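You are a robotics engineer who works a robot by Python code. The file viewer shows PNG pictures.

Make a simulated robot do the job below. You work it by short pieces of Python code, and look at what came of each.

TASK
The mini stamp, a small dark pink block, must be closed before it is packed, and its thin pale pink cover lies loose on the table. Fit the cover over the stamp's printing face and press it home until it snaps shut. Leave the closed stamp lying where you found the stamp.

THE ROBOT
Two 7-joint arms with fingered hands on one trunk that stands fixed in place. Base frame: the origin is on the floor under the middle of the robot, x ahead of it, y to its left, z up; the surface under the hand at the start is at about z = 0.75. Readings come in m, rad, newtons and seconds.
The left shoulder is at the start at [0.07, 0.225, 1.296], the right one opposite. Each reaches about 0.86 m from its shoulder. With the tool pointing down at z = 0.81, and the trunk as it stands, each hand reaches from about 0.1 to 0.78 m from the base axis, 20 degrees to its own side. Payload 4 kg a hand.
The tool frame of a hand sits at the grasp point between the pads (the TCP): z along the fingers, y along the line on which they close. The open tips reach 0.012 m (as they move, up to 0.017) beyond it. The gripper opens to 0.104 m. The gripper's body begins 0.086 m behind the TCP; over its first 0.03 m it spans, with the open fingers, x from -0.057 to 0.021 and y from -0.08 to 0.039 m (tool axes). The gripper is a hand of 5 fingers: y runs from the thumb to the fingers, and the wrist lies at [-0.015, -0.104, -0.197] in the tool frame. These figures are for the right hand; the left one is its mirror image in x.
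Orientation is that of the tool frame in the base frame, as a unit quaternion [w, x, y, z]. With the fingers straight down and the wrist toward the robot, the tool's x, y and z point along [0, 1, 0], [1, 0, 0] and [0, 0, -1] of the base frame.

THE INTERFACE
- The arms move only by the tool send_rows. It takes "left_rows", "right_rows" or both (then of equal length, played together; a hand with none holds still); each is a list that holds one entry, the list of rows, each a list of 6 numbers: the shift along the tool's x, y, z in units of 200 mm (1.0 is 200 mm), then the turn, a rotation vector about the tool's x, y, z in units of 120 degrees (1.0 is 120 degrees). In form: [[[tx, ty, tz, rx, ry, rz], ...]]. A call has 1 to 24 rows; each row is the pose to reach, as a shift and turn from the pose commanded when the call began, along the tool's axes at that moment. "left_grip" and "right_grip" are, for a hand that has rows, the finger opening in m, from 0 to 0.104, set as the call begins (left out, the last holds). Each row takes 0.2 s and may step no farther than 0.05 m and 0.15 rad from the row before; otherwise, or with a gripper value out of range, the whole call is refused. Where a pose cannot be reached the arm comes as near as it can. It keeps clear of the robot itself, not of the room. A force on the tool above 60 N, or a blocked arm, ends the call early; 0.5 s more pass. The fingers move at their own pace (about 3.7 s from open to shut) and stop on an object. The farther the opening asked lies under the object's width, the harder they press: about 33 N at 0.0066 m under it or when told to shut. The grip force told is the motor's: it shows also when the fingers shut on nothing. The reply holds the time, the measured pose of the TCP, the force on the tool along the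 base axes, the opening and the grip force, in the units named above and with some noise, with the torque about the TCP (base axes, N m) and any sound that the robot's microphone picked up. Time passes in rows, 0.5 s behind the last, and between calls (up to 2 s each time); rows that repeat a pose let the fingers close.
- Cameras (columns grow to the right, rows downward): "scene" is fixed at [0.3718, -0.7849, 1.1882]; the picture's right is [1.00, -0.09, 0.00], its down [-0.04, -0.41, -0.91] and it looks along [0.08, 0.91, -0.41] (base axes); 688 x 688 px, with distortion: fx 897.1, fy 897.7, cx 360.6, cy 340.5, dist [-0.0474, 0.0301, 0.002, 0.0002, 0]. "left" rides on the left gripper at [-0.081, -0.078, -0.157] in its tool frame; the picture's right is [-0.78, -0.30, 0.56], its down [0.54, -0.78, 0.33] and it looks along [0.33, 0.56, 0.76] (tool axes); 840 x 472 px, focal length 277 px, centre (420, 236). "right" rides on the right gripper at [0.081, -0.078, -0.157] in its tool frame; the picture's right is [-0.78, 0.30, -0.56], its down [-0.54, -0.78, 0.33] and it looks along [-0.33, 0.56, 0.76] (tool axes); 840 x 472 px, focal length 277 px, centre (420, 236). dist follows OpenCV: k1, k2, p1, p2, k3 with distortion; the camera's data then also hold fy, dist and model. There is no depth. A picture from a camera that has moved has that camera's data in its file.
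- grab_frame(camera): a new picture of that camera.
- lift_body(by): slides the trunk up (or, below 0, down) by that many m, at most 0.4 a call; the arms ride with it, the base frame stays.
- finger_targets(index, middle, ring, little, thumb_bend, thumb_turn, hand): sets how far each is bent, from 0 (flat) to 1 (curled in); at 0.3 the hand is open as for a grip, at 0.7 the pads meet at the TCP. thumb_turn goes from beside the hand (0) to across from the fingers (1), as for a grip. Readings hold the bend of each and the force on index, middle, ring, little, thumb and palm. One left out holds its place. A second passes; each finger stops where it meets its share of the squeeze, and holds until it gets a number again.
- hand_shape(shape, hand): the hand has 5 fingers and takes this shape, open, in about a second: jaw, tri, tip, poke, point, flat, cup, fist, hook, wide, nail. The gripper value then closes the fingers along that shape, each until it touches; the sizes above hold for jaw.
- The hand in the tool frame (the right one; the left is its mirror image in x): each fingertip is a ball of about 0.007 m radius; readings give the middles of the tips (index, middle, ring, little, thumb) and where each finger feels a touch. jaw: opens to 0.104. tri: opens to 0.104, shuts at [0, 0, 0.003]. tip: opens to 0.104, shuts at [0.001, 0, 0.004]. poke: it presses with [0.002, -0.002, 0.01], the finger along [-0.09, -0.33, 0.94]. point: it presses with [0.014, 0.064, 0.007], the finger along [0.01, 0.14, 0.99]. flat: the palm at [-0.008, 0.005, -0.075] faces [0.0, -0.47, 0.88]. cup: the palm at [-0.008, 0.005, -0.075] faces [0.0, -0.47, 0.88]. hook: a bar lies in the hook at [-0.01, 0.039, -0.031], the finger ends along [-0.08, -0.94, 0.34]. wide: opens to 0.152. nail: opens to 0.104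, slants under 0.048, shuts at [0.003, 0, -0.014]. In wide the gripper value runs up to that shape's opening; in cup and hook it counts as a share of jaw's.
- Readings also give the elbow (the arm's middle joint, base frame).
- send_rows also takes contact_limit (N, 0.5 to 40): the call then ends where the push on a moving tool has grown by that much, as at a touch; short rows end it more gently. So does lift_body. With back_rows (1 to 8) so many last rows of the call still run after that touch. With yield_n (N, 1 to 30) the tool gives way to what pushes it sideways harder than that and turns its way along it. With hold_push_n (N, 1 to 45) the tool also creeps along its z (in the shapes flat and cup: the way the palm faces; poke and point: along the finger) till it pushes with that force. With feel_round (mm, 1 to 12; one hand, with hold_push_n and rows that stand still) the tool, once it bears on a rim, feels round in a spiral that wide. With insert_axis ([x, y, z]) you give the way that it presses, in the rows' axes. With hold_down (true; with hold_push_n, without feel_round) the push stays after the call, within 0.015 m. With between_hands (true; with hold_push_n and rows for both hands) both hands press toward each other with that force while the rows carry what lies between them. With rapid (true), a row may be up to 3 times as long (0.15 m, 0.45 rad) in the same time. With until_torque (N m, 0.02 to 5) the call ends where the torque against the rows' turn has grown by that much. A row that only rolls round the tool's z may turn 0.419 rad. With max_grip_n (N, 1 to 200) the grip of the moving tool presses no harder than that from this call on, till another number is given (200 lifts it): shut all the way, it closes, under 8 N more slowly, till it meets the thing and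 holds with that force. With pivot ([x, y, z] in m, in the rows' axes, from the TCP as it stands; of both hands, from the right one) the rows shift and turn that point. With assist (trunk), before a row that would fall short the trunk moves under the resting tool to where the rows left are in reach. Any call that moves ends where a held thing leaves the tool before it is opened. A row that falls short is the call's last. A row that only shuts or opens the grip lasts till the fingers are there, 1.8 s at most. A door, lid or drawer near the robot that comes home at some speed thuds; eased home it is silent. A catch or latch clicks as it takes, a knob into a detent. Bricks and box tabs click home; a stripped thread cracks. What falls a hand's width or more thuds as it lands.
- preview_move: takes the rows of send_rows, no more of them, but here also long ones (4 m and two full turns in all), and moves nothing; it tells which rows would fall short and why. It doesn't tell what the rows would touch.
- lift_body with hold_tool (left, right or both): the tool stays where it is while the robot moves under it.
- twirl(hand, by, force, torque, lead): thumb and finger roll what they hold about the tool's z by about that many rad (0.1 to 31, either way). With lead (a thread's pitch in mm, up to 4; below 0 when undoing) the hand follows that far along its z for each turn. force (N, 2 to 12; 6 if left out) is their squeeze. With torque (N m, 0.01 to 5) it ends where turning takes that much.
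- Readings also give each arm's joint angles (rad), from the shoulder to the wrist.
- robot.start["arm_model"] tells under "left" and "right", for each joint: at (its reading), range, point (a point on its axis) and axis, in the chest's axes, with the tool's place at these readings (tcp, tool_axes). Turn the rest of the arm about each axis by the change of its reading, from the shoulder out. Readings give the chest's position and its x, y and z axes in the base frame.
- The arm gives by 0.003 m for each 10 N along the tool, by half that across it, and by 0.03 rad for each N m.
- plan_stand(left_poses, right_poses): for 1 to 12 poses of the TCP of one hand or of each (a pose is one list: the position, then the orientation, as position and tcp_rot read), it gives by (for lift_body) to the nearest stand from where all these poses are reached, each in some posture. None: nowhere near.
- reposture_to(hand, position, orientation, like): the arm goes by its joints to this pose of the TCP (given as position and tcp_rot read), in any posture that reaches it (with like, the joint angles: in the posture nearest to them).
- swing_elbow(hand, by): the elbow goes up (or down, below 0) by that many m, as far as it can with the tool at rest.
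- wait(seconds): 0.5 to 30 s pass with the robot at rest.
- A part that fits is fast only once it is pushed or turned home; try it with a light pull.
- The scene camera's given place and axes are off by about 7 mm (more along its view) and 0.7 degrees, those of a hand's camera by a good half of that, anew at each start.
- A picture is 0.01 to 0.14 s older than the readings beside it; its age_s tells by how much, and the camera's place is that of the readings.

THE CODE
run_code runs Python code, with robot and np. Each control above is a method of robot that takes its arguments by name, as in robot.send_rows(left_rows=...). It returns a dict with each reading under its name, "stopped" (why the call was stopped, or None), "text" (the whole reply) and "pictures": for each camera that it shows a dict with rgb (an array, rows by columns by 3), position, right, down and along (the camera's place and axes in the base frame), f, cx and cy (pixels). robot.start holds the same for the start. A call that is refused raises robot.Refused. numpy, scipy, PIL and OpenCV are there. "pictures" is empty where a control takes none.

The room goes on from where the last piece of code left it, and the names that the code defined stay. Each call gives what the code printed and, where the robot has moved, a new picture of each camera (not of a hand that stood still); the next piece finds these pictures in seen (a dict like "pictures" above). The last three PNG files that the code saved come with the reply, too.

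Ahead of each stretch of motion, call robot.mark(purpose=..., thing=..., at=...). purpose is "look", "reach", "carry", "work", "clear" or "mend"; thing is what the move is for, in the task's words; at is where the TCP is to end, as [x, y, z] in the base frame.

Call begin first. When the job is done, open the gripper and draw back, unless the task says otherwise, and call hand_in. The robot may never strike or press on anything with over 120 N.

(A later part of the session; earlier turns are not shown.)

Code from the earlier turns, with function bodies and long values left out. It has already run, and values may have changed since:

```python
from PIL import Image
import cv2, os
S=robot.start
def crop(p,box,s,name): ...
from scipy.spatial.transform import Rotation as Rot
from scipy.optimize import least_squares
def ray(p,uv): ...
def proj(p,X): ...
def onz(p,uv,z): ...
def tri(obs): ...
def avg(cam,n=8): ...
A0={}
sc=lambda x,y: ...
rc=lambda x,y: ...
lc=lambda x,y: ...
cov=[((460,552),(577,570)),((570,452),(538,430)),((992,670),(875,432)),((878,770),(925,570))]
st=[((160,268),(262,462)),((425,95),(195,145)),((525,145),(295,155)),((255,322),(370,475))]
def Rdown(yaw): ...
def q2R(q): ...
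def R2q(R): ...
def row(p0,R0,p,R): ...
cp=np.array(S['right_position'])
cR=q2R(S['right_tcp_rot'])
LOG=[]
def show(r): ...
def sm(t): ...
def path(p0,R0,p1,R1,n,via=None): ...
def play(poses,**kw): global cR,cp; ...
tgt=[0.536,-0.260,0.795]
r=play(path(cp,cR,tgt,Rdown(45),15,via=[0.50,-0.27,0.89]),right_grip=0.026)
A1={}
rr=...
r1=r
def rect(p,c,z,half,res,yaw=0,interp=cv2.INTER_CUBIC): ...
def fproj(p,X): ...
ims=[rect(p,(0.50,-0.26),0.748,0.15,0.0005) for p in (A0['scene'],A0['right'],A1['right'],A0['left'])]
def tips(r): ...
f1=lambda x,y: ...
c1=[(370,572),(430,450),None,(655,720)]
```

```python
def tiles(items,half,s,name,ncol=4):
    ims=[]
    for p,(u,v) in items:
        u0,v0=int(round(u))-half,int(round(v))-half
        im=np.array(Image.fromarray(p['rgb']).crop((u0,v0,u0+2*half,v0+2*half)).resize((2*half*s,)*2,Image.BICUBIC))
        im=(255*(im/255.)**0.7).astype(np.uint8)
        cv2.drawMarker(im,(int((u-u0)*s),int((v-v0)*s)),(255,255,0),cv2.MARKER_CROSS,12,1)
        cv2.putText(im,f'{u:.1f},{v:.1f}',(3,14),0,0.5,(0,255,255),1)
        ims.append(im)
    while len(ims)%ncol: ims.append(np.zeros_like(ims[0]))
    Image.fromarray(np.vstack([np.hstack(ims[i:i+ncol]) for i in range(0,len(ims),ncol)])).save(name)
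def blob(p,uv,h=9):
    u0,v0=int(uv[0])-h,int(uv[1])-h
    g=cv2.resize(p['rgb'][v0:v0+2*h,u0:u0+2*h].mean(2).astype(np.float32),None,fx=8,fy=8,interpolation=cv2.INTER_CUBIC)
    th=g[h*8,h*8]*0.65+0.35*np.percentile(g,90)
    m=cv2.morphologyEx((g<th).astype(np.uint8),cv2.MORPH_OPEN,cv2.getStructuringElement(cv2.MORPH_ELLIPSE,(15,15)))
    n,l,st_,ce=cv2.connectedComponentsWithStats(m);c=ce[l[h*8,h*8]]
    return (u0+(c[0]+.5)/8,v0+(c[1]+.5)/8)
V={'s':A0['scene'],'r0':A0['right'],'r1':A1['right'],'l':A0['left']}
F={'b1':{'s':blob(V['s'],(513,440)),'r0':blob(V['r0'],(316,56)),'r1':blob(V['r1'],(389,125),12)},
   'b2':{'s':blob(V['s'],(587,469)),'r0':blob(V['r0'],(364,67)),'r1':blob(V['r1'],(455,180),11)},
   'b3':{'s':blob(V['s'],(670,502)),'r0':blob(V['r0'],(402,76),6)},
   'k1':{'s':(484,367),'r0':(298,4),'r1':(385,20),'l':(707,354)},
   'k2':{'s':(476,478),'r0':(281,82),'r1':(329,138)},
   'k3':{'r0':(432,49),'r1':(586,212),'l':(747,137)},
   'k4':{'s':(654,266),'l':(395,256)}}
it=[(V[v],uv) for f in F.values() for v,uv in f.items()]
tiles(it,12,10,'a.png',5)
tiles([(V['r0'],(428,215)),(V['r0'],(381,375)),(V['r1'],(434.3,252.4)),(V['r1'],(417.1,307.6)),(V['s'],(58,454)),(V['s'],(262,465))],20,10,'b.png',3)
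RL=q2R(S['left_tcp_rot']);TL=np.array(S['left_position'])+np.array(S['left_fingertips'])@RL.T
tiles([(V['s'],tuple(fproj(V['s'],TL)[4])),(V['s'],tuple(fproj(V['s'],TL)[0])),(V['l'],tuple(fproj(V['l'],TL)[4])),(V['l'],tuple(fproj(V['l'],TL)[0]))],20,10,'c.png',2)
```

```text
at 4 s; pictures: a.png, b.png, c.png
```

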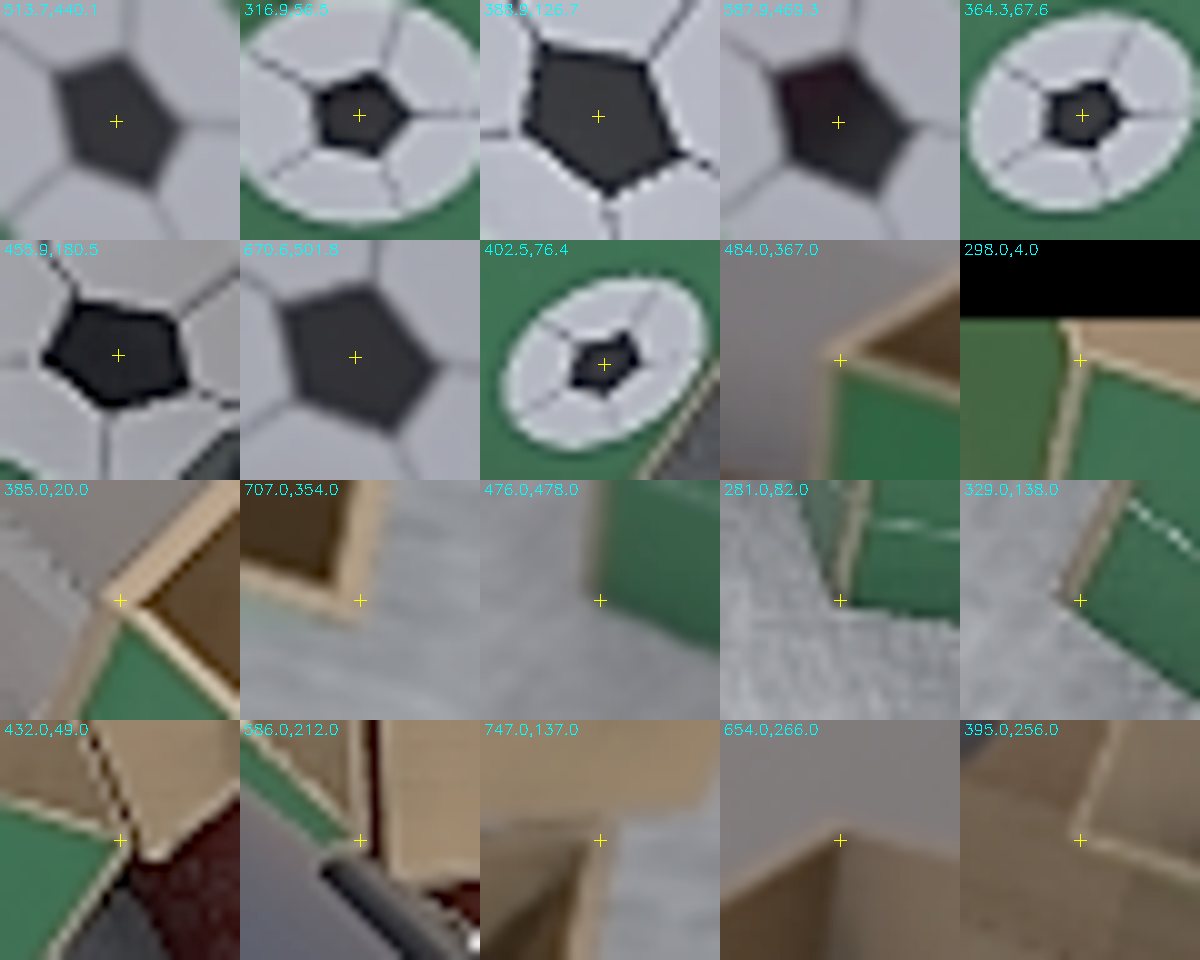

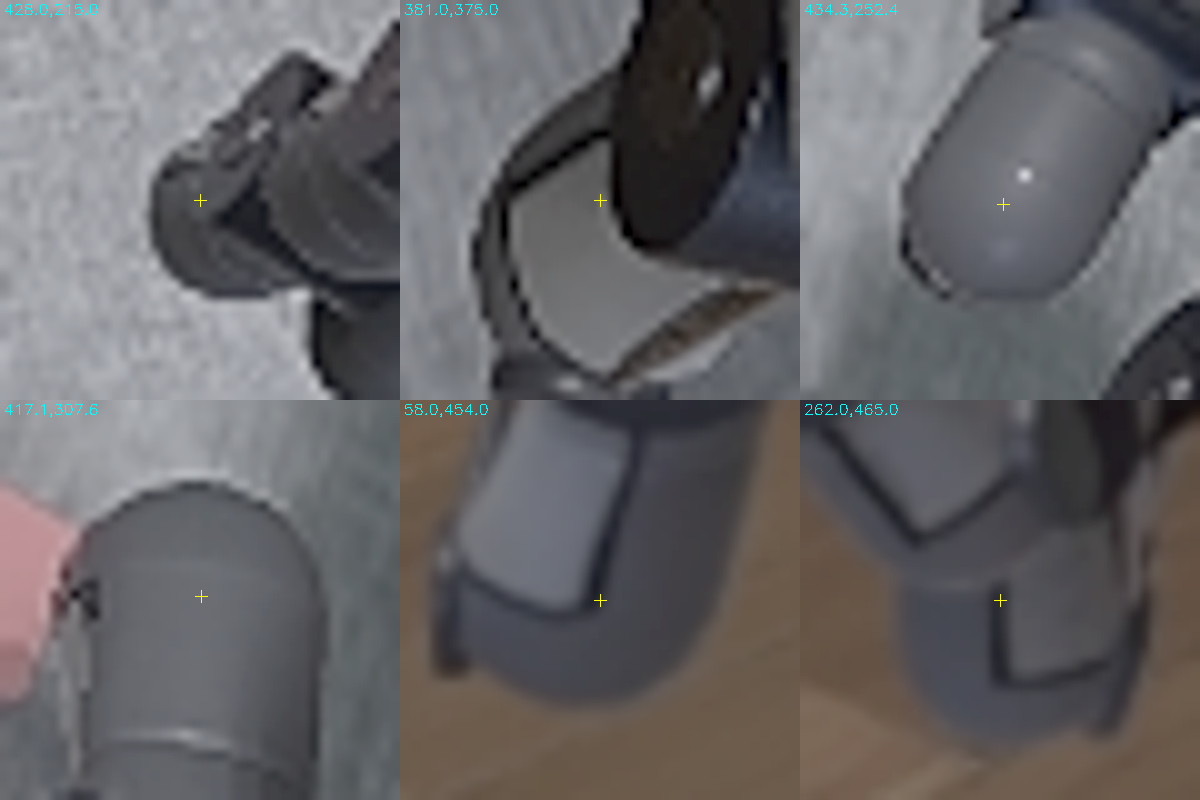

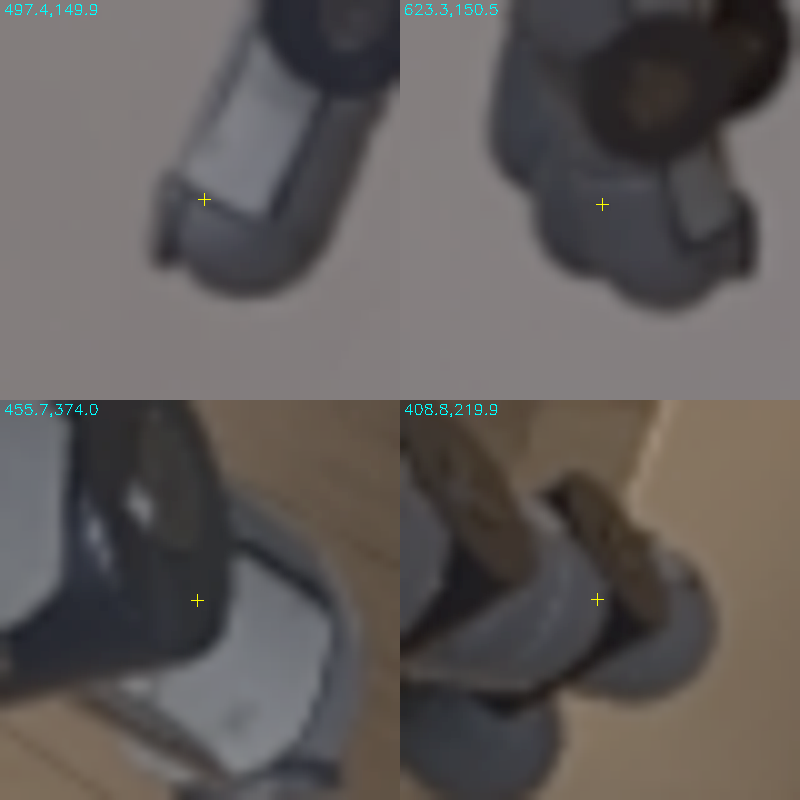

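```python
F['k1']={'s':(482.5,366.5),'r0':(297.3,4.3),'r1':(383.5,19.7),'l':(707,356)}
F['k2']={'s':(474.8,477.3),'r0':(281,82.2),'r1':(327.2,137.8)}
F['k3']={'r0':(432.3,49),'r1':(586,213),'l':(748,135.5)}
F['k4']={'s':(654,264.3),'l':(394.3,256)}
SIG={k:(0.25 if k[0]=='b' else 0.8) for k in F}
for i,((s,r_),q) in enumerate(zip(cov,c1)):
    F[f'c{i}']={'s':sc(*s),'r0':rc(*r_)}
    if q:F[f'c{i}']['r1']=f1(*q)
    SIG[f'c{i}']=0.5
KN=[('r1',tips(r1)[0],(434.3,252.2),2),('r1',tips(r1)[4],(417.5,308.4),2),('r0',tips(S)[0],(431.5,216.3),2),
    ('s',tips(S)[4],(56.2,451.7),2),('s',TL[4],(501.6,152.2),1.5),('s',TL[1],(629.3,154.5),2),('l',TL[0],(412.3,221.7),2)]
def adj(p,d):
    R=np.array([p['right'],p['down'],p['along']]).T
    U,_,W=np.linalg.svd(R);R=U@W
    q=dict(p);q['position']=p['position']+R@d[:3];R=R@Rot.from_rotvec(d[3:]).as_matrix()
    q['right'],q['down'],q['along']=R.T;return q
def rays(p,uv):
    K=np.array([[p['f'],0,p['cx']],[0,p.get('fy',p['f']),p['cy']],[0,0,1]])
    xy=cv2.undistortPoints(np.array(uv,float).reshape(-1,1,2),K,np.array(p.get('dist',np.zeros(5)),float)).reshape(-1,2)
    return xy[:,:1]*p['right']+xy[:,1:]*p['down']+p['along']
def onzs(p,uv,z):
    v=rays(p,uv);return p['position']+v*((z-p['position'][2])/v[:,2:])
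TEX=[];ZP=(0.75,0.02)
def BA():
    vs=list(V);fs=list(F)
    def un(x):
        M={'s':x[0:6],'r':x[6:12],'l':x[12:18]};zt=x[18]
        n=x[19:19+6*len(vs)].reshape(-1,6)
        W={v:adj(adj(V[v],n[i]),M[v[0]]) for i,v in enumerate(vs)}
        return M,zt,n,W,x[19+6*len(vs):].reshape(-1,3)
    def res(x):
        M,zt,n,W,X=un(x)
        o=[M['s']/np.r_[.005,.005,.008,[.008]*3],M['r']/np.r_[.003,.003,.004,[.005]*3],M['l']/np.r_[.003,.003,.004,[.005]*3],[(zt-ZP[0])/ZP[1]],(n/np.r_[[.0003]*3,[.001]*3]).ravel()]
        for f,Xi in zip(fs,X):
            for v,uv in F[f].items(): o.append((fproj(W[v],Xi)[0]-uv)/SIG[f])
        o.append([(X[fs.index('k2')][2]-zt)/0.0007])
        for v,Xi,uv,s in KN:o.append((fproj(W[v],Xi)[0]-uv)/s)
        for a,b,ua,ub in TEX:o.append(((onzs(W[a],ua,zt)-onzs(W[b],ub,zt))[:,:2]/0.0005).ravel())
        return np.concatenate(o)
    x0=np.r_[np.zeros(18),0.75,np.zeros(6*len(vs)),np.concatenate([tri([(V[v],uv) for v,uv in F[f].items()])[0] for f in fs])]
    s=least_squares(res,x0,x_scale=0.001,loss='soft_l1',f_scale=2)
    M,zt,n,W,X=un(s.x);sd=np.sqrt(np.diag(np.linalg.inv(s.jac.T@s.jac)))
    print('cost',s.cost,len(s.fun),'zt',zt,sd[18]);print(M,sd[6:12]);print(n)
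    return M,zt,W,dict(zip(fs,X))
M,zt,W,X=BA();print(X)
def texmatch(a,b,c=(0.50,-0.26),half=0.18,res=0.0006,w=30,th=0.45):
    def prep(v):
        im=rect(W[v],c,zt,half,res).astype(np.float32);g=im.mean(2)
        ok=(g>75)&(im.max(2)-im.min(2)<24)
        g=np.log(g+1);return cv2.GaussianBlur(g,(0,0),1.6)-cv2.GaussianBlur(g,(0,0),7),cv2.erode(ok.astype(np.uint8),np.ones((9,9)))
    ga,ma=prep(a);gb,mb=prep(b);N=ga.shape[0];s=8;pa=[];pb=[];sc_=[]
    for i in range(w+s,N-w-s,w):
        for j in range(w+s,N-w-s,w):
            if ma[i-w:i+w,j-w:j+w].mean()<.99 or mb[i-w:i+w,j-w:j+w].mean()<.99: continue
            m=cv2.matchTemplate(gb[i-w-s:i+w+s,j-w-s:j+w+s],ga[i-w:i+w,j-w:j+w],cv2.TM_CCOEFF_NORMED)
            y,x=np.unravel_index(m.argmax(),m.shape)
            if m.max()<th or min(x,y)==0 or max(x,y)==2*s: continue
            dx=x-s+.5*(m[y,x-1]-m[y,x+1])/(m[y,x-1]-2*m[y,x]+m[y,x+1]);dy=y-s+.5*(m[y-1,x]-m[y+1,x])/(m[y-1,x]-2*m[y,x]+m[y+1,x])
            P0=np.array([c[0]+j*res-half,c[1]+half-i*res,zt]);pa.append(P0);pb.append(P0+[dx*res,-dy*res,0]);sc_.append(m.max())
    if not pa: print(a,b,'none');return None
    d=np.array(pb)-pa;print(a,b,len(pa),np.mean(sc_),d.mean(0)*1000,d.std(0)*1000)
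    return (a,b,fproj(W[a],np.array(pa)),fproj(W[b],np.array(pb)))
for k in range(2):
    TEX=[t for t in [texmatch('r1','r0'),texmatch('r1','s'),texmatch('r1','l'),texmatch('r0','s')] if t]
    M,zt,W,X=BA()
print(X)
for v,Xi,uv,s in KN:print(v,fproj(W[v],Xi)[0]-uv)
```

```text
cost 12.100038832736416 120 zt 0.7521273953852332 0.0019727950907892384
{'s': array([ 0.0006,  0.0001,  0.0044,  0.0022, -0.0048, -0.0139]), 'r': array([ 0.002 ,  0.0022,  0.0042, -0.0037, -0.0029,  0.0017]), 'l': array([-0.002 , -0.0014, -0.0001,  0.0011, -0.001 , -0.0019])} [0.0009 0.0009 0.0012 0.003  0.0033 0.003 ]
[[ 0.      0.      0.      0.     -0.0001 -0.0002]
 [-0.0001 -0.0001  0.      0.0001 -0.0003  0.0001]
 [ 0.0001  0.0001  0.     -0.0002  0.0002 -0.0001]
 [-0.     -0.     -0.      0.     -0.     -0.0001]]
{'b1': array([ 0.5552, -0.1422,  0.8036]), 'b2': array([ 0.6039, -0.1907,  0.8038]), 'b3': array([ 0.6524, -0.2395,  0.8041]), 'k1': array([ 0.5299, -0.1167,  0.8603]), 'k2': array([ 0.5302, -0.1176,  0.7521]), 'k3': array([ 0.666 , -0.2536,  0.8612]), 'k4': array([0.7706, 0.1223, 0.8635]), 'c0': array([ 0.5118, -0.2537,  0.7545]), 'c1': array([ 0.5223, -0.2435,  0.7551]), 'c2': array([ 0.5486, -0.2693,  0.7546]), 'c3': array([ 0.5376, -0.2797,  0.7548])}
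r1 r0 42 0.89387333 [-1.2268  0.001   0.    ] [0.4248 0.456  0.    ]
r1 s 36 0.9264785 [-0.0544 -1.6328  0.    ] [0.1632 0.34   0.    ]
r1 l 6 0.9608743 [-0.3402  1.3161  0.    ] [0.1882 0.2915 0.    ]
r0 s 83 0.93628573 [ 1.2368 -1.6188  0.    ] [0.3222 0.488  0.    ]
cost 22.9397660855186 454 zt 0.7493336013366079 0.0010096325524231317
{'s': array([ 0.0003, -0.001 ,  0.0027,  0.0004, -0.0039, -0.0109]), 'r': array([ 0.0021,  0.0015,  0.0049, -0.0055, -0.0053,  0.002 ]), 'l': array([-0.0021, -0.0014,  0.0005,  0.0008, -0.0035, -0.0039])} [0.0008 0.0007 0.0009 0.0019 0.0016 0.0021]
[[ 0.     -0.      0.      0.     -0.0001 -0.0001]
 [ 0.     -0.0001  0.      0.0006 -0.0003 -0.0009]
 [-0.      0.0001 -0.     -0.0008  0.0001  0.0011]
 [-0.     -0.      0.      0.     -0.0001 -0.0001]]
r1 r0 45 0.9137379 [-0.0058 -0.011   0.    ] [0.0663 0.0528 0.    ]
r1 s 38 0.9317573 [-0.0138  0.0187  0.    ] [0.0529 0.1237 0.    ]
r1 l 6 0.9777053 [-0.0187  0.0185  0.    ] [0.1613 0.0551 0.    ]
r0 s 86 0.93870777 [ 0.0024 -0.0096  0.    ] [0.1169 0.1179 0.    ]
cost 22.9451366597888 470 zt 0.7493293426972364 0.001010538464440396
{'s': array([ 0.0003, -0.0011,  0.0027,  0.0004, -0.0039, -0.0109]), 'r': array([ 0.0021,  0.0015,  0.0049, -0.0055, -0.0054,  0.0019]), 'l': array([-0.0021, -0.0014,  0.0005,  0.0009, -0.0034, -0.0038])} [0.0008 0.0007 0.0009 0.0019 0.0016 0.0021]
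[[ 0.     -0.      0.      0.     -0.0001 -0.0001]
 [ 0.     -0.0001  0.      0.0006 -0.0003 -0.0009]
 [-0.      0.0001 -0.     -0.0008  0.0001  0.001 ]
 [-0.     -0.      0.      0.     -0.0001 -0.0001]]
{'b1': array([ 0.556 , -0.1414,  0.8022]), 'b2': array([ 0.6048, -0.1901,  0.8022]), 'b3': array([ 0.6537, -0.2389,  0.8022]), 'k1': array([ 0.5307, -0.116 ,  0.8593]), 'k2': array([ 0.5311, -0.116 ,  0.7497]), 'k3': array([ 0.6678, -0.2533,  0.8595]), 'k4': array([0.7735, 0.1251, 0.8608]), 'c0': array([ 0.5121, -0.2533,  0.7531]), 'c1': array([ 0.5227, -0.2431,  0.7537]), 'c2': array([ 0.5491, -0.2689,  0.7529]), 'c3': array([ 0.538 , -0.2794,  0.7533])}
r1 [3.2319 1.2218]
r1 [0.071  1.2884]
r0 [-0.9629 -0.1968]
s [2.389  1.6151]
s [1.6574 0.0812]
s [-4.6242 -2.7428]
l [0.1368 0.1494]
at 4 s; pictures: none, as the robot has not moved
```

```python
def rgrid(p,c,z,yaw,half=(0.03,0.018),res=0.0001,box=None,gain=None):
    im=rect(p,c,z,half,res,yaw).copy()
    if gain is not None: im=np.clip((im.astype(float)-gain[0])*gain[1],0,255).astype(np.uint8)
    H,Wd=im.shape[:2]
    for k in range(-30,31):
        x=int(Wd/2+k*0.001/res);y=int(H/2+k*0.001/res);L=14 if k%5==0 else 5
        cv2.line(im,(x,0),(x,L),(255,255,0));cv2.line(im,(0,y),(L,y),(255,255,0))
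    cv2.drawMarker(im,(Wd//2,H//2),(0,255,255),cv2.MARKER_CROSS,10)
    for b in box or []:
        for sx in(-1,1):
            for sy in(-1,1):
                x=int(Wd/2+sx*b[0]/2/res);y=int(H/2+sy*b[1]/2/res)
                cv2.line(im,(x,y),(x-sx*18,y),(0,255,255));cv2.line(im,(x,y),(x,y-sy*18),(0,255,255))
    return im
cc=np.mean([X[f'c{i}'] for i in range(4)],0);print(cc)
a=[rgrid(W[v],cc,zt+0.004,-45,box=[(0.0375,0.015)]) for v in('s','r0','r1')]
Ts=np.array([tri([(W['s'],sc(*s)),(W['r0'],rc(*r_))])[0] for s,r_ in st]);sc0=Ts.mean(0);print(Ts,sc0)
b=[rgrid(W[v],sc0,sc0[2],39,box=[(0.034,0.0115),(0.048,0.022)]) for v in('s','r0','r1')]
Image.fromarray(np.hstack([np.vstack(a),np.vstack(b)])).save('a.png')
```

```text
[ 0.5304 -0.2611  0.7532]
[[ 0.4938 -0.2265  0.7598]
 [ 0.5186 -0.2066  0.7602]
 [ 0.5253 -0.2134  0.7601]
 [ 0.4998 -0.2342  0.7602]] [ 0.5094 -0.2202  0.7601]
at 4 s; pictures: a.png
```

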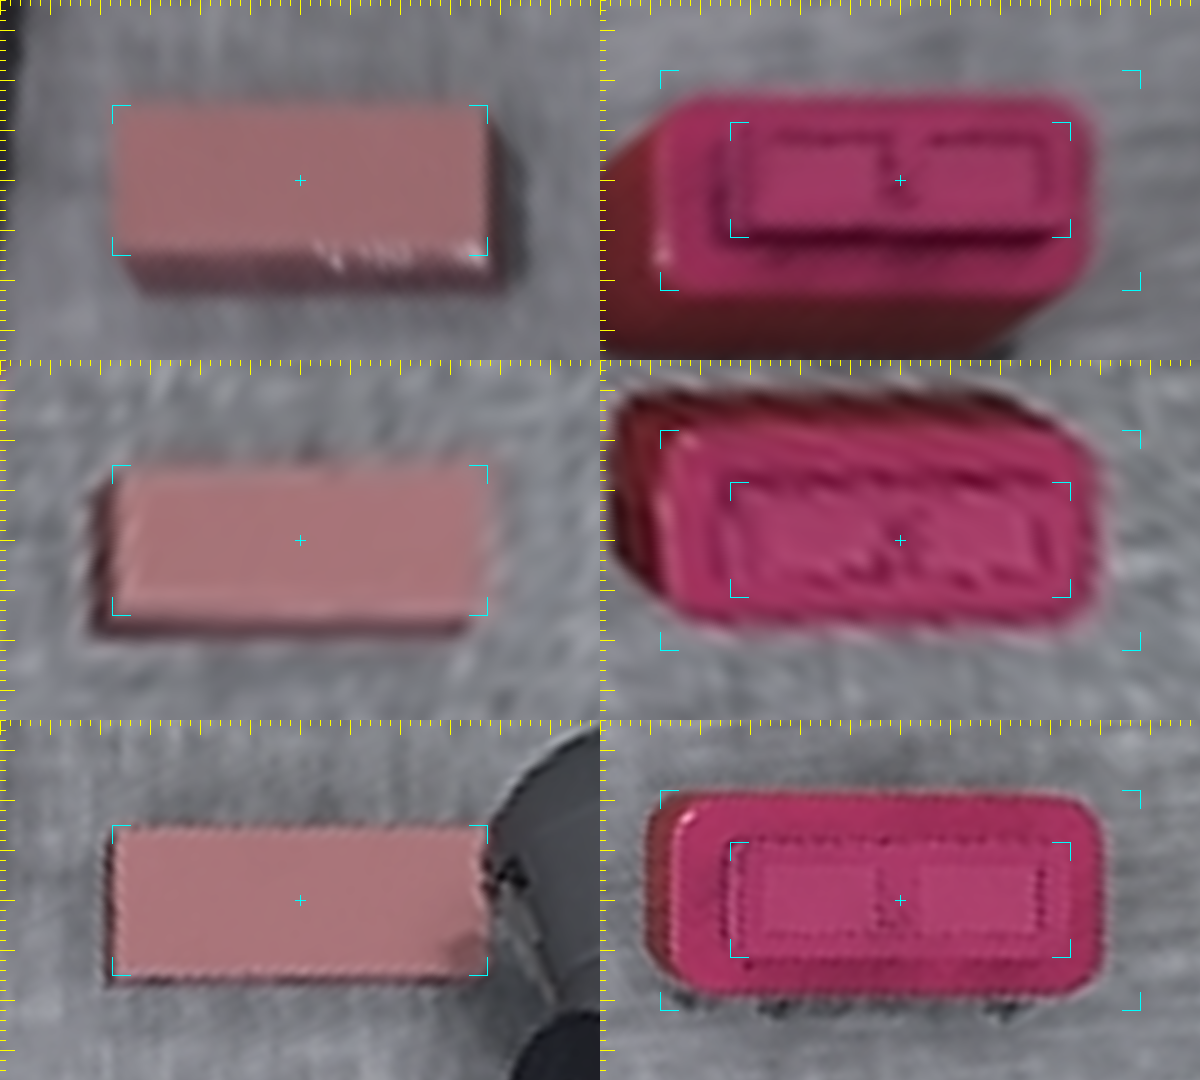

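```python
cp=np.array(r1['right_position']);cR=q2R(r1['right_tcp_rot'])
Rg=Rdown(45)
tgt=np.r_[cc[:2],0.748]-Rg@np.array([0.003,-0.0003,0])
print(tgt)
robot.mark(purpose='reach',thing='cover',at=[float(tgt[0]),float(tgt[1]),0.742])
r=play(path(cp,cR,tgt,Rg,6,via=[tgt[0],tgt[1],0.775]));show(r);r2=r
A2={c:avg(c,5)[0] for c in('scene','right')}
crop(A2['right'],(340,215,490,345),7,'a.png')
crop(A2['scene'],(440,510,580,630),7,'b.png')
```

```text
[ 0.5328 -0.2631  0.748 ]
stopped: None
clock 5.7
right_position [0.5337, -0.262, 0.7479]
right_tcp_rot [0.002, 0.382, 0.924, 0.001]
right_ft_force [-0.5, -0.2, 0.1]
right_ft_torque [0.05, -0.02, 0.0]
right_gripper_width 0.0263
right_gripper_force 0.1
right_shape nail
right_bend [0.71, 0.93, 0.95, 0.96, 0.5, 1.0]
right_finger forces [0.0, 0.1, 0.0, 0.1, 0.0, 0.0]
right_fingertips [[0.0021, 0.0202, -0.015], [-0.0094, -0.0042, -0.0475], [-0.0249, -0.0075, -0.0555], [-0.0364, -0.0079, -0.0624], [0.0035, -0.0208, -0.0154]]
right_joint angles [0.422, 0.684, -0.766, 1.23, 1.283, -0.684, -0.742]
right_elbow [0.1919, -0.4238, 1.0598]
["right joints allow a turn about the tool's z of: [3.142, -1.222]"]
at 6 s; pictures: scene, right, a.png, b.png
```

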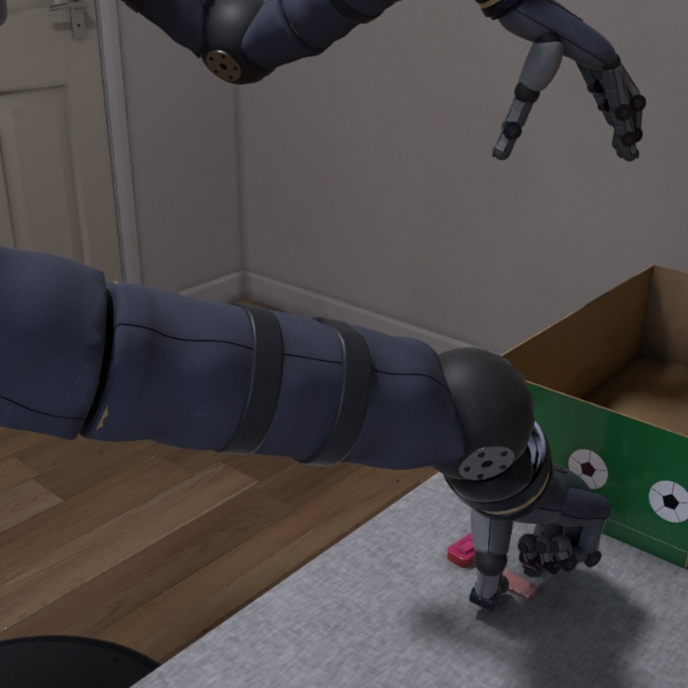

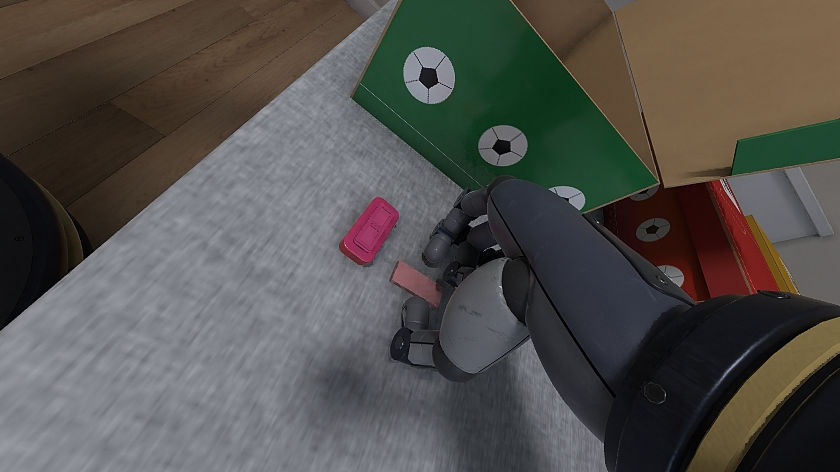

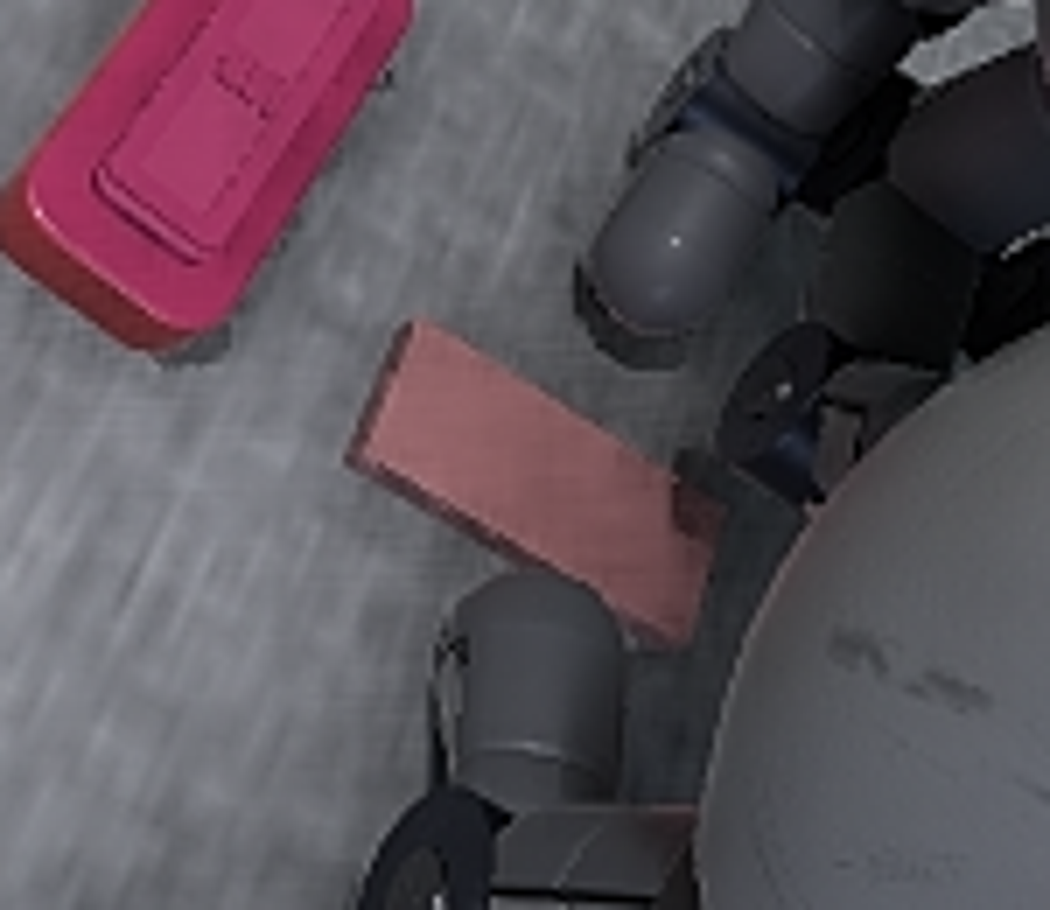

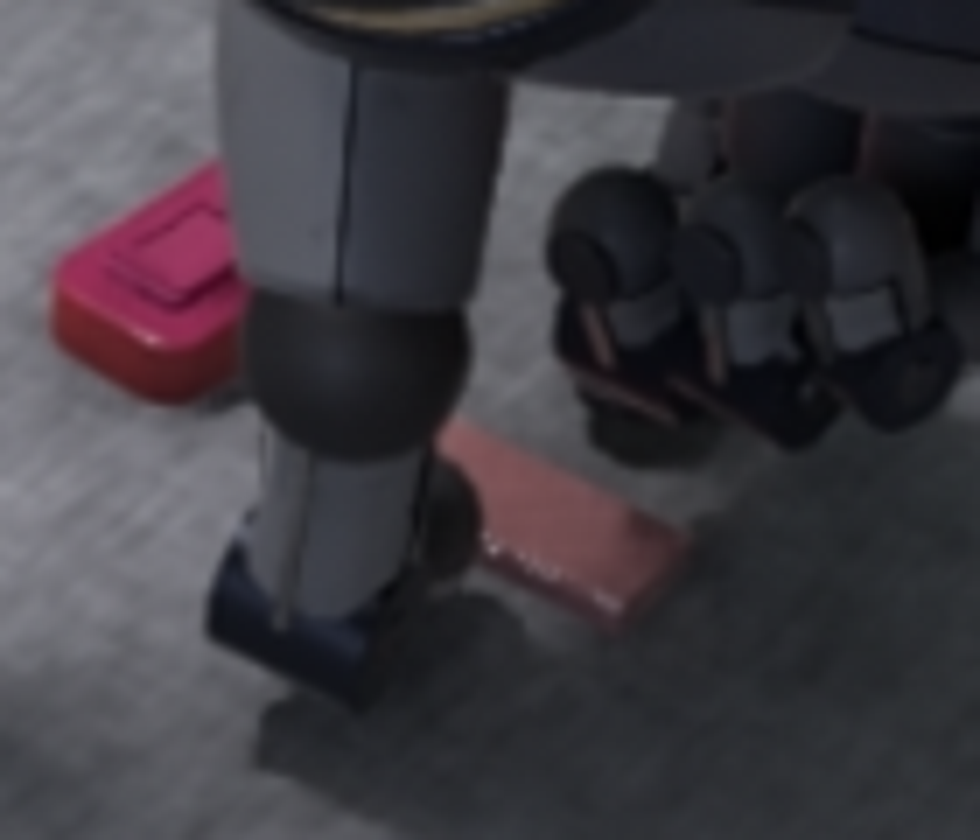

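```python
V['r2']=A2['right']
F['b1']['r2']=blob(V['r2'],(429,77),14);F['b2']['r2']=blob(V['r2'],(502,146),13)
M,zt,W,X=BA()
TEX+= [t for t in [texmatch('r2','r1'),texmatch('r2','s')] if t]
M,zt,W,X=BA()
cc=np.mean([X[f'c{i}'] for i in range(4)],0);print(cc)
Ts=np.array([tri([(W['s'],sc(*s)),(W['r0'],rc(*r_))])[0] for s,r_ in st]);sc0=Ts.mean(0);print(sc0)
print('cover in tool',q2R(r2['right_tcp_rot']).T@(cc-r2['right_position']))
a=[rgrid(W[v],cc,zt+0.0035,-45,box=[(0.0375,0.015)]) for v in('s','r1','r2')]
b=[rgrid(W[v],sc0,sc0[2],38.7,box=[(0.0345,0.012),(0.044,0.0205)]) for v in('s','r1','r2')]
Image.fromarray(np.hstack([np.vstack(a),np.vstack(b)])).save('a.png')
crop(A2['right'],(332,190,408,272),13,'b.png')
```

```text
cost 27.619685091363163 480 zt 0.7490253685584797 0.0009873488320084806
{'s': array([ 0.0008, -0.0011,  0.002 ,  0.0001, -0.004 , -0.0105]), 'r': array([ 0.002 ,  0.0012,  0.005 , -0.0055, -0.0047,  0.0016]), 'l': array([-0.0022, -0.0016,  0.0008,  0.0012, -0.0034, -0.0042])} [0.0007 0.0006 0.0009 0.0018 0.0015 0.002 ]
[[ 0.     -0.      0.      0.     -0.0001 -0.0001]
 [ 0.     -0.      0.      0.0001 -0.0001 -0.0006]
 [ 0.0002  0.0005  0.0002 -0.0015  0.0003  0.0011]
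 [-0.     -0.      0.      0.     -0.0001 -0.0002]
 [-0.0002 -0.0004 -0.0002  0.001  -0.0003 -0.0004]]
r2 r1 30 0.9483738 [-0.5653 -0.3855  0.    ] [0.2431 0.1577 0.    ]
r2 s 25 0.9312828 [-0.6033 -0.4068  0.    ] [0.2721 0.1555 0.    ]
cost 33.55950930322227 590 zt 0.7486125355595001 0.0009725708262432435
{'s': array([ 0.0008, -0.001 ,  0.0014,  0.0002, -0.004 , -0.0105]), 'r': array([ 0.0019,  0.0013,  0.0047, -0.0054, -0.0049,  0.0015]), 'l': array([-0.0024, -0.0015,  0.0009,  0.0015, -0.0037, -0.0039])} [0.0007 0.0006 0.0009 0.0018 0.0015 0.002 ]
[[ 0.     -0.      0.      0.     -0.0001 -0.0001]
 [ 0.     -0.0001  0.0001  0.0001 -0.0001 -0.0005]
 [ 0.0002  0.0003  0.0006 -0.0012  0.0005  0.0014]
 [-0.     -0.      0.      0.0001 -0.0001 -0.0001]
 [-0.0002 -0.0002 -0.0007  0.0009 -0.0005 -0.0007]]
[ 0.5311 -0.2612  0.7525]
[ 0.51   -0.2202  0.7594]
cover in tool [ 0.0024 -0.0013 -0.0046]
at 6 s; pictures: a.png, b.png
```

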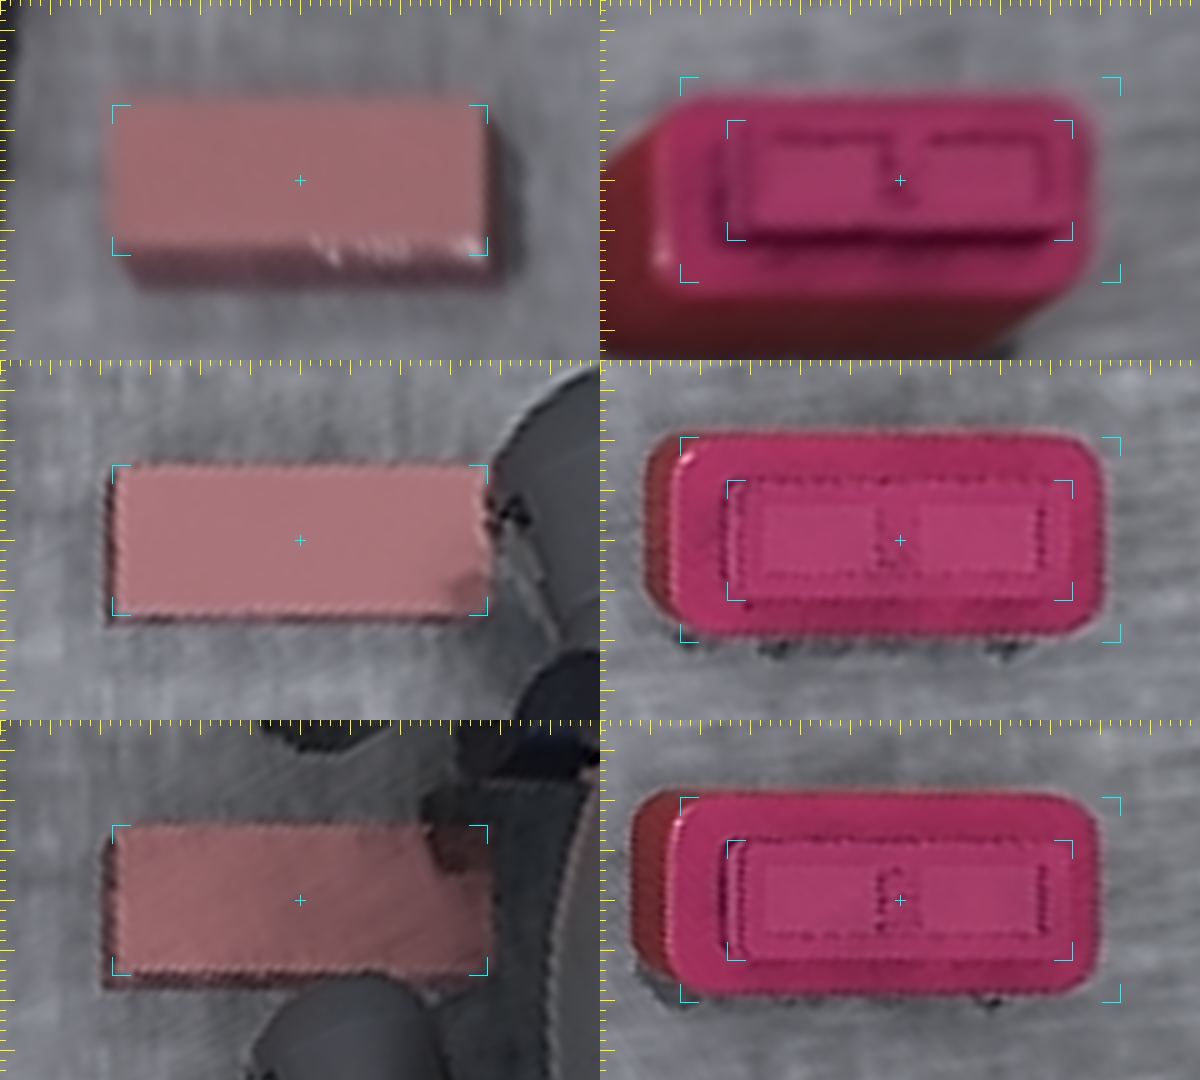

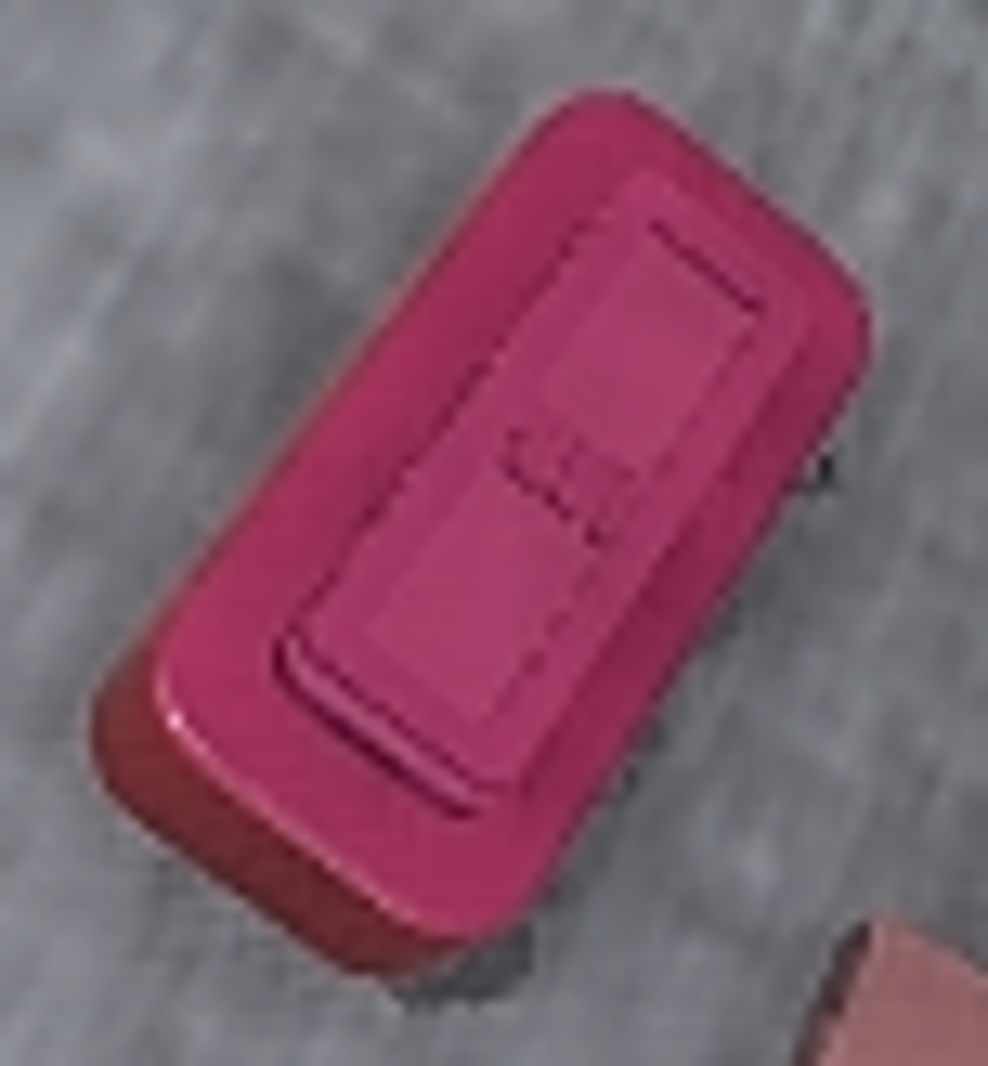

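```python
robot.mark(purpose='reach',thing='cover',at=[0.533,-0.263,0.742])
r=robot.send_rows(right_rows=[[[0,-0.001/0.2,0.002/0.2,0,0,0]]*4],hold_push_n=3);show(r)
r=robot.send_rows(right_rows=[[[0]*6]*7],right_grip=0.0,max_grip_n=5,hold_push_n=3);show(r);r3=r
A3={c:avg(c,4)[0] for c in('scene','right')}
crop(A3['right'],(360,225,480,335),8,'a.png')
crop(A3['scene'],(440,510,580,630),7,'b.png')
```

```text
stopped: None
clock 6.9
right_position [0.5327, -0.2609, 0.7425]
right_tcp_rot [0.002, 0.381, 0.924, 0.001]
right_ft_force [-0.4, -0.4, 3.7]
right_mean force [-0.39, 0.38, 1.63]
right_ft_torque [-0.01, 0.02, 0.01]
right_gripper_width 0.0268
right_gripper_force 0.0
right_shape nail
right_bend [0.71, 0.93, 0.95, 0.96, 0.5, 1.0]
right_finger forces [1.9, 0.0, 0.0, 0.0, 1.7, 0.1]
right_fingertips [[0.0021, 0.0202, -0.015], [-0.0094, -0.0042, -0.0475], [-0.0249, -0.0075, -0.0555], [-0.0364, -0.0079, -0.0624], [0.0035, -0.0208, -0.0154]]
right_touch [[0.0072, 0.0163, -0.007], None, None, None, [0.0009, -0.0219, -0.0074]]
right_joint angles [0.421, 0.675, -0.764, 1.213, 1.29, -0.677, -0.759]
right_elbow [0.1931, -0.4199, 1.0569]
["right joints allow a turn about the tool's z of: [3.142, -1.222]"]
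stopped: None
clock 9.3
right_position [0.5326, -0.2611, 0.7429]
right_tcp_rot [0.002, 0.382, 0.924, 0.002]
right_ft_force [0.9, 0.5, 2.6]
right_mean force [0.53, 0.36, 3.34]
right_ft_torque [0.04, -0.01, 0.0]
right_gripper_width 0.0106
right_gripper_force 5.7
right_shape nail
right_bend [0.74, 1.0, 1.0, 1.0, 0.5, 1.0]
right_finger forces [6.2, 0.0, 0.1, 0.0, 4.6, 0.0]
right_fingertips [[0.0046, 0.0122, -0.0141], [-0.0087, -0.0035, -0.0569], [-0.0249, -0.0054, -0.0639], [-0.0359, -0.0059, -0.0688], [0.0031, -0.0142, -0.0153]]
right_touch [[0.0026, 0.0082, -0.0092], None, None, None, [0.0019, -0.0068, -0.0104]]
right_joint angles [0.419, 0.677, -0.764, 1.218, 1.288, -0.677, -0.756]
right_elbow [0.191, -0.4198, 1.0593]
["right joints allow a turn about the tool's z of: [3.142, -1.222]"]
at 9 s; pictures: scene, right, a.png, b.png
```

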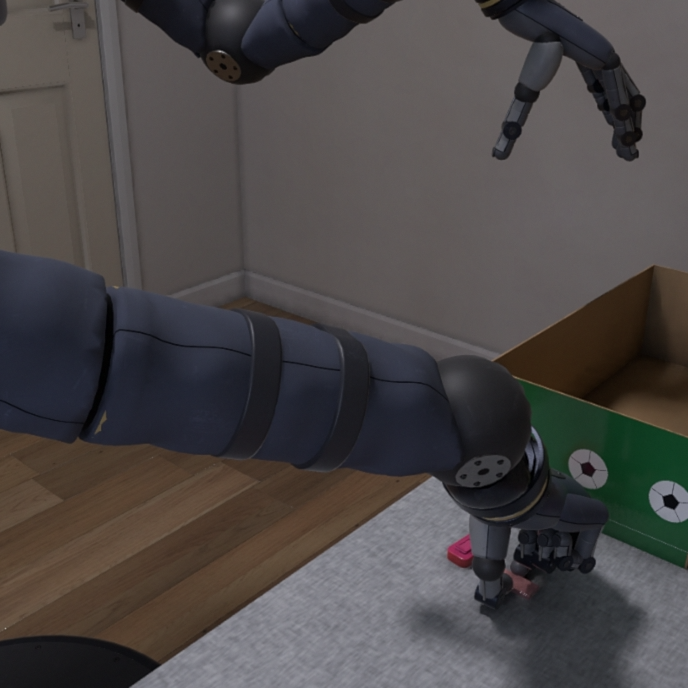

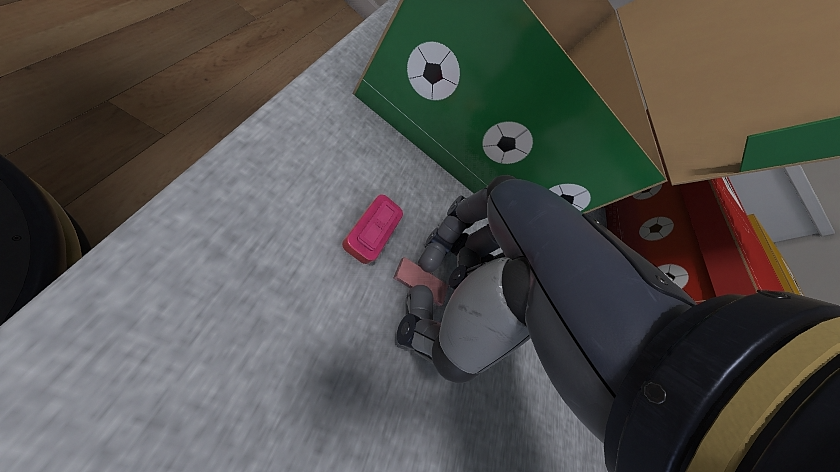

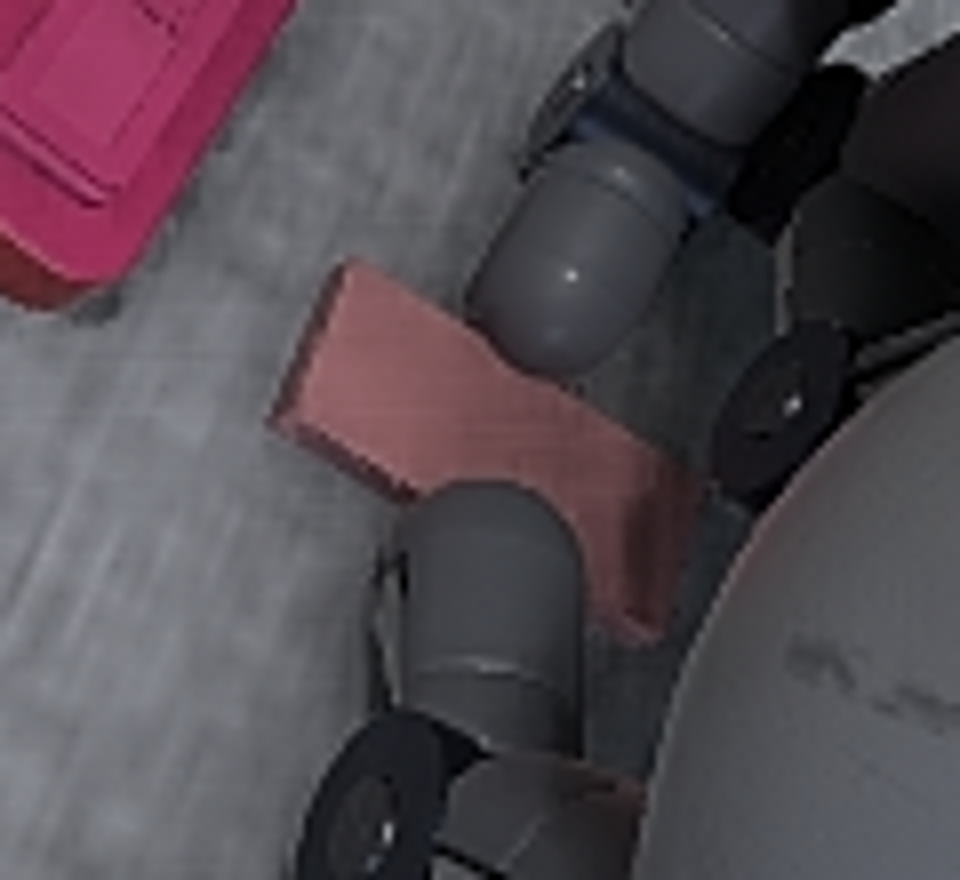

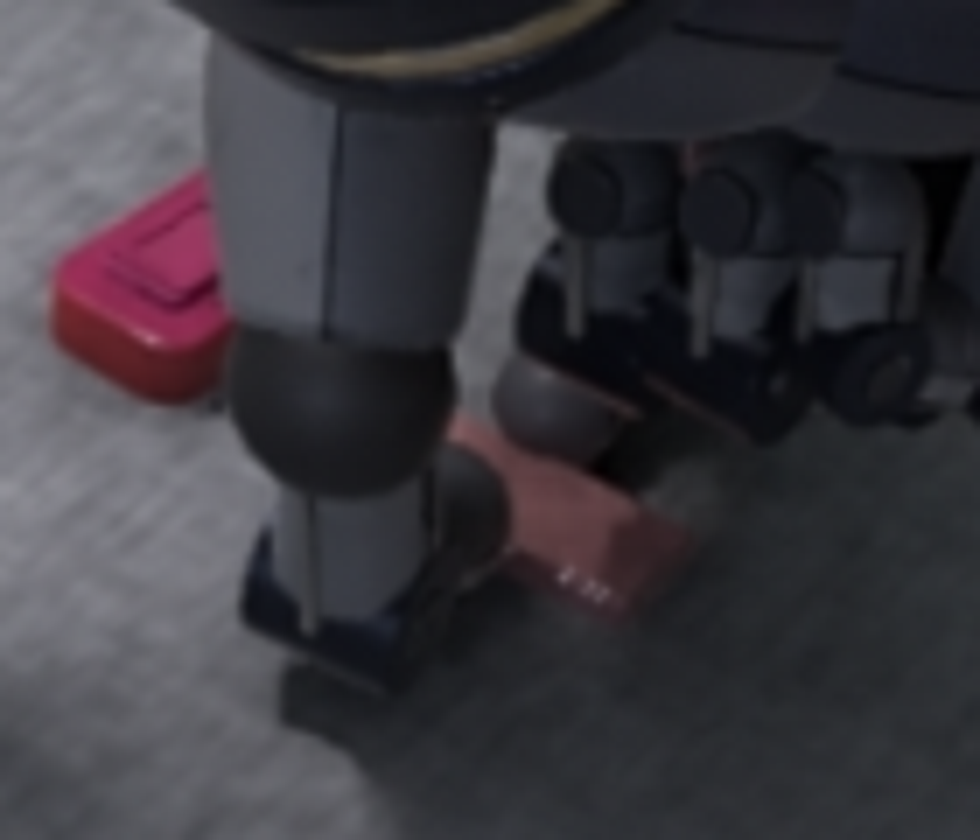

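```python
robot.mark(purpose='carry',thing='cover',at=[0.533,-0.261,0.772])
r=robot.send_rows(right_rows=[[[0,0,-d/0.2,0,0,0] for d in (0.006,0.014,0.022,0.030)]]);show(r);r4=r
A4={c:avg(c,4)[0] for c in('scene','right')}
crop(A4['right'],(360,225,480,335),8,'a.png')
crop(A4['scene'],(440,490,580,610),7,'b.png')
```

```text
stopped: None
clock 10.6
right_position [0.5313, -0.2606, 0.7725]
right_tcp_rot [0.001, 0.381, 0.925, 0.002]
right_ft_force [-0.1, -0.2, 0.3]
right_ft_torque [-0.02, -0.02, 0.03]
right_gripper_width 0.01
right_gripper_force 5.4
right_shape nail
right_bend [0.74, 1.0, 1.0, 1.0, 0.5, 1.0]
right_finger forces [4.1, 0.1, 0.0, 0.0, 4.1, 0.0]
right_fingertips [[0.004, 0.0118, -0.0128], [-0.0087, -0.0035, -0.0569], [-0.0249, -0.0054, -0.0639], [-0.0359, -0.0059, -0.0688], [0.0018, -0.0141, -0.0149]]
right_touch [[0.0011, 0.0059, -0.0085], None, None, None, [0.0005, -0.0084, -0.0091]]
right_joint angles [0.419, 0.733, -0.757, 1.33, 1.244, -0.719, -0.653]
right_elbow [0.1879, -0.4335, 1.0686]
["right joints allow a turn about the tool's z of: [3.491, -1.396]"]
at 11 s; pictures: scene, right, a.png, b.png
```

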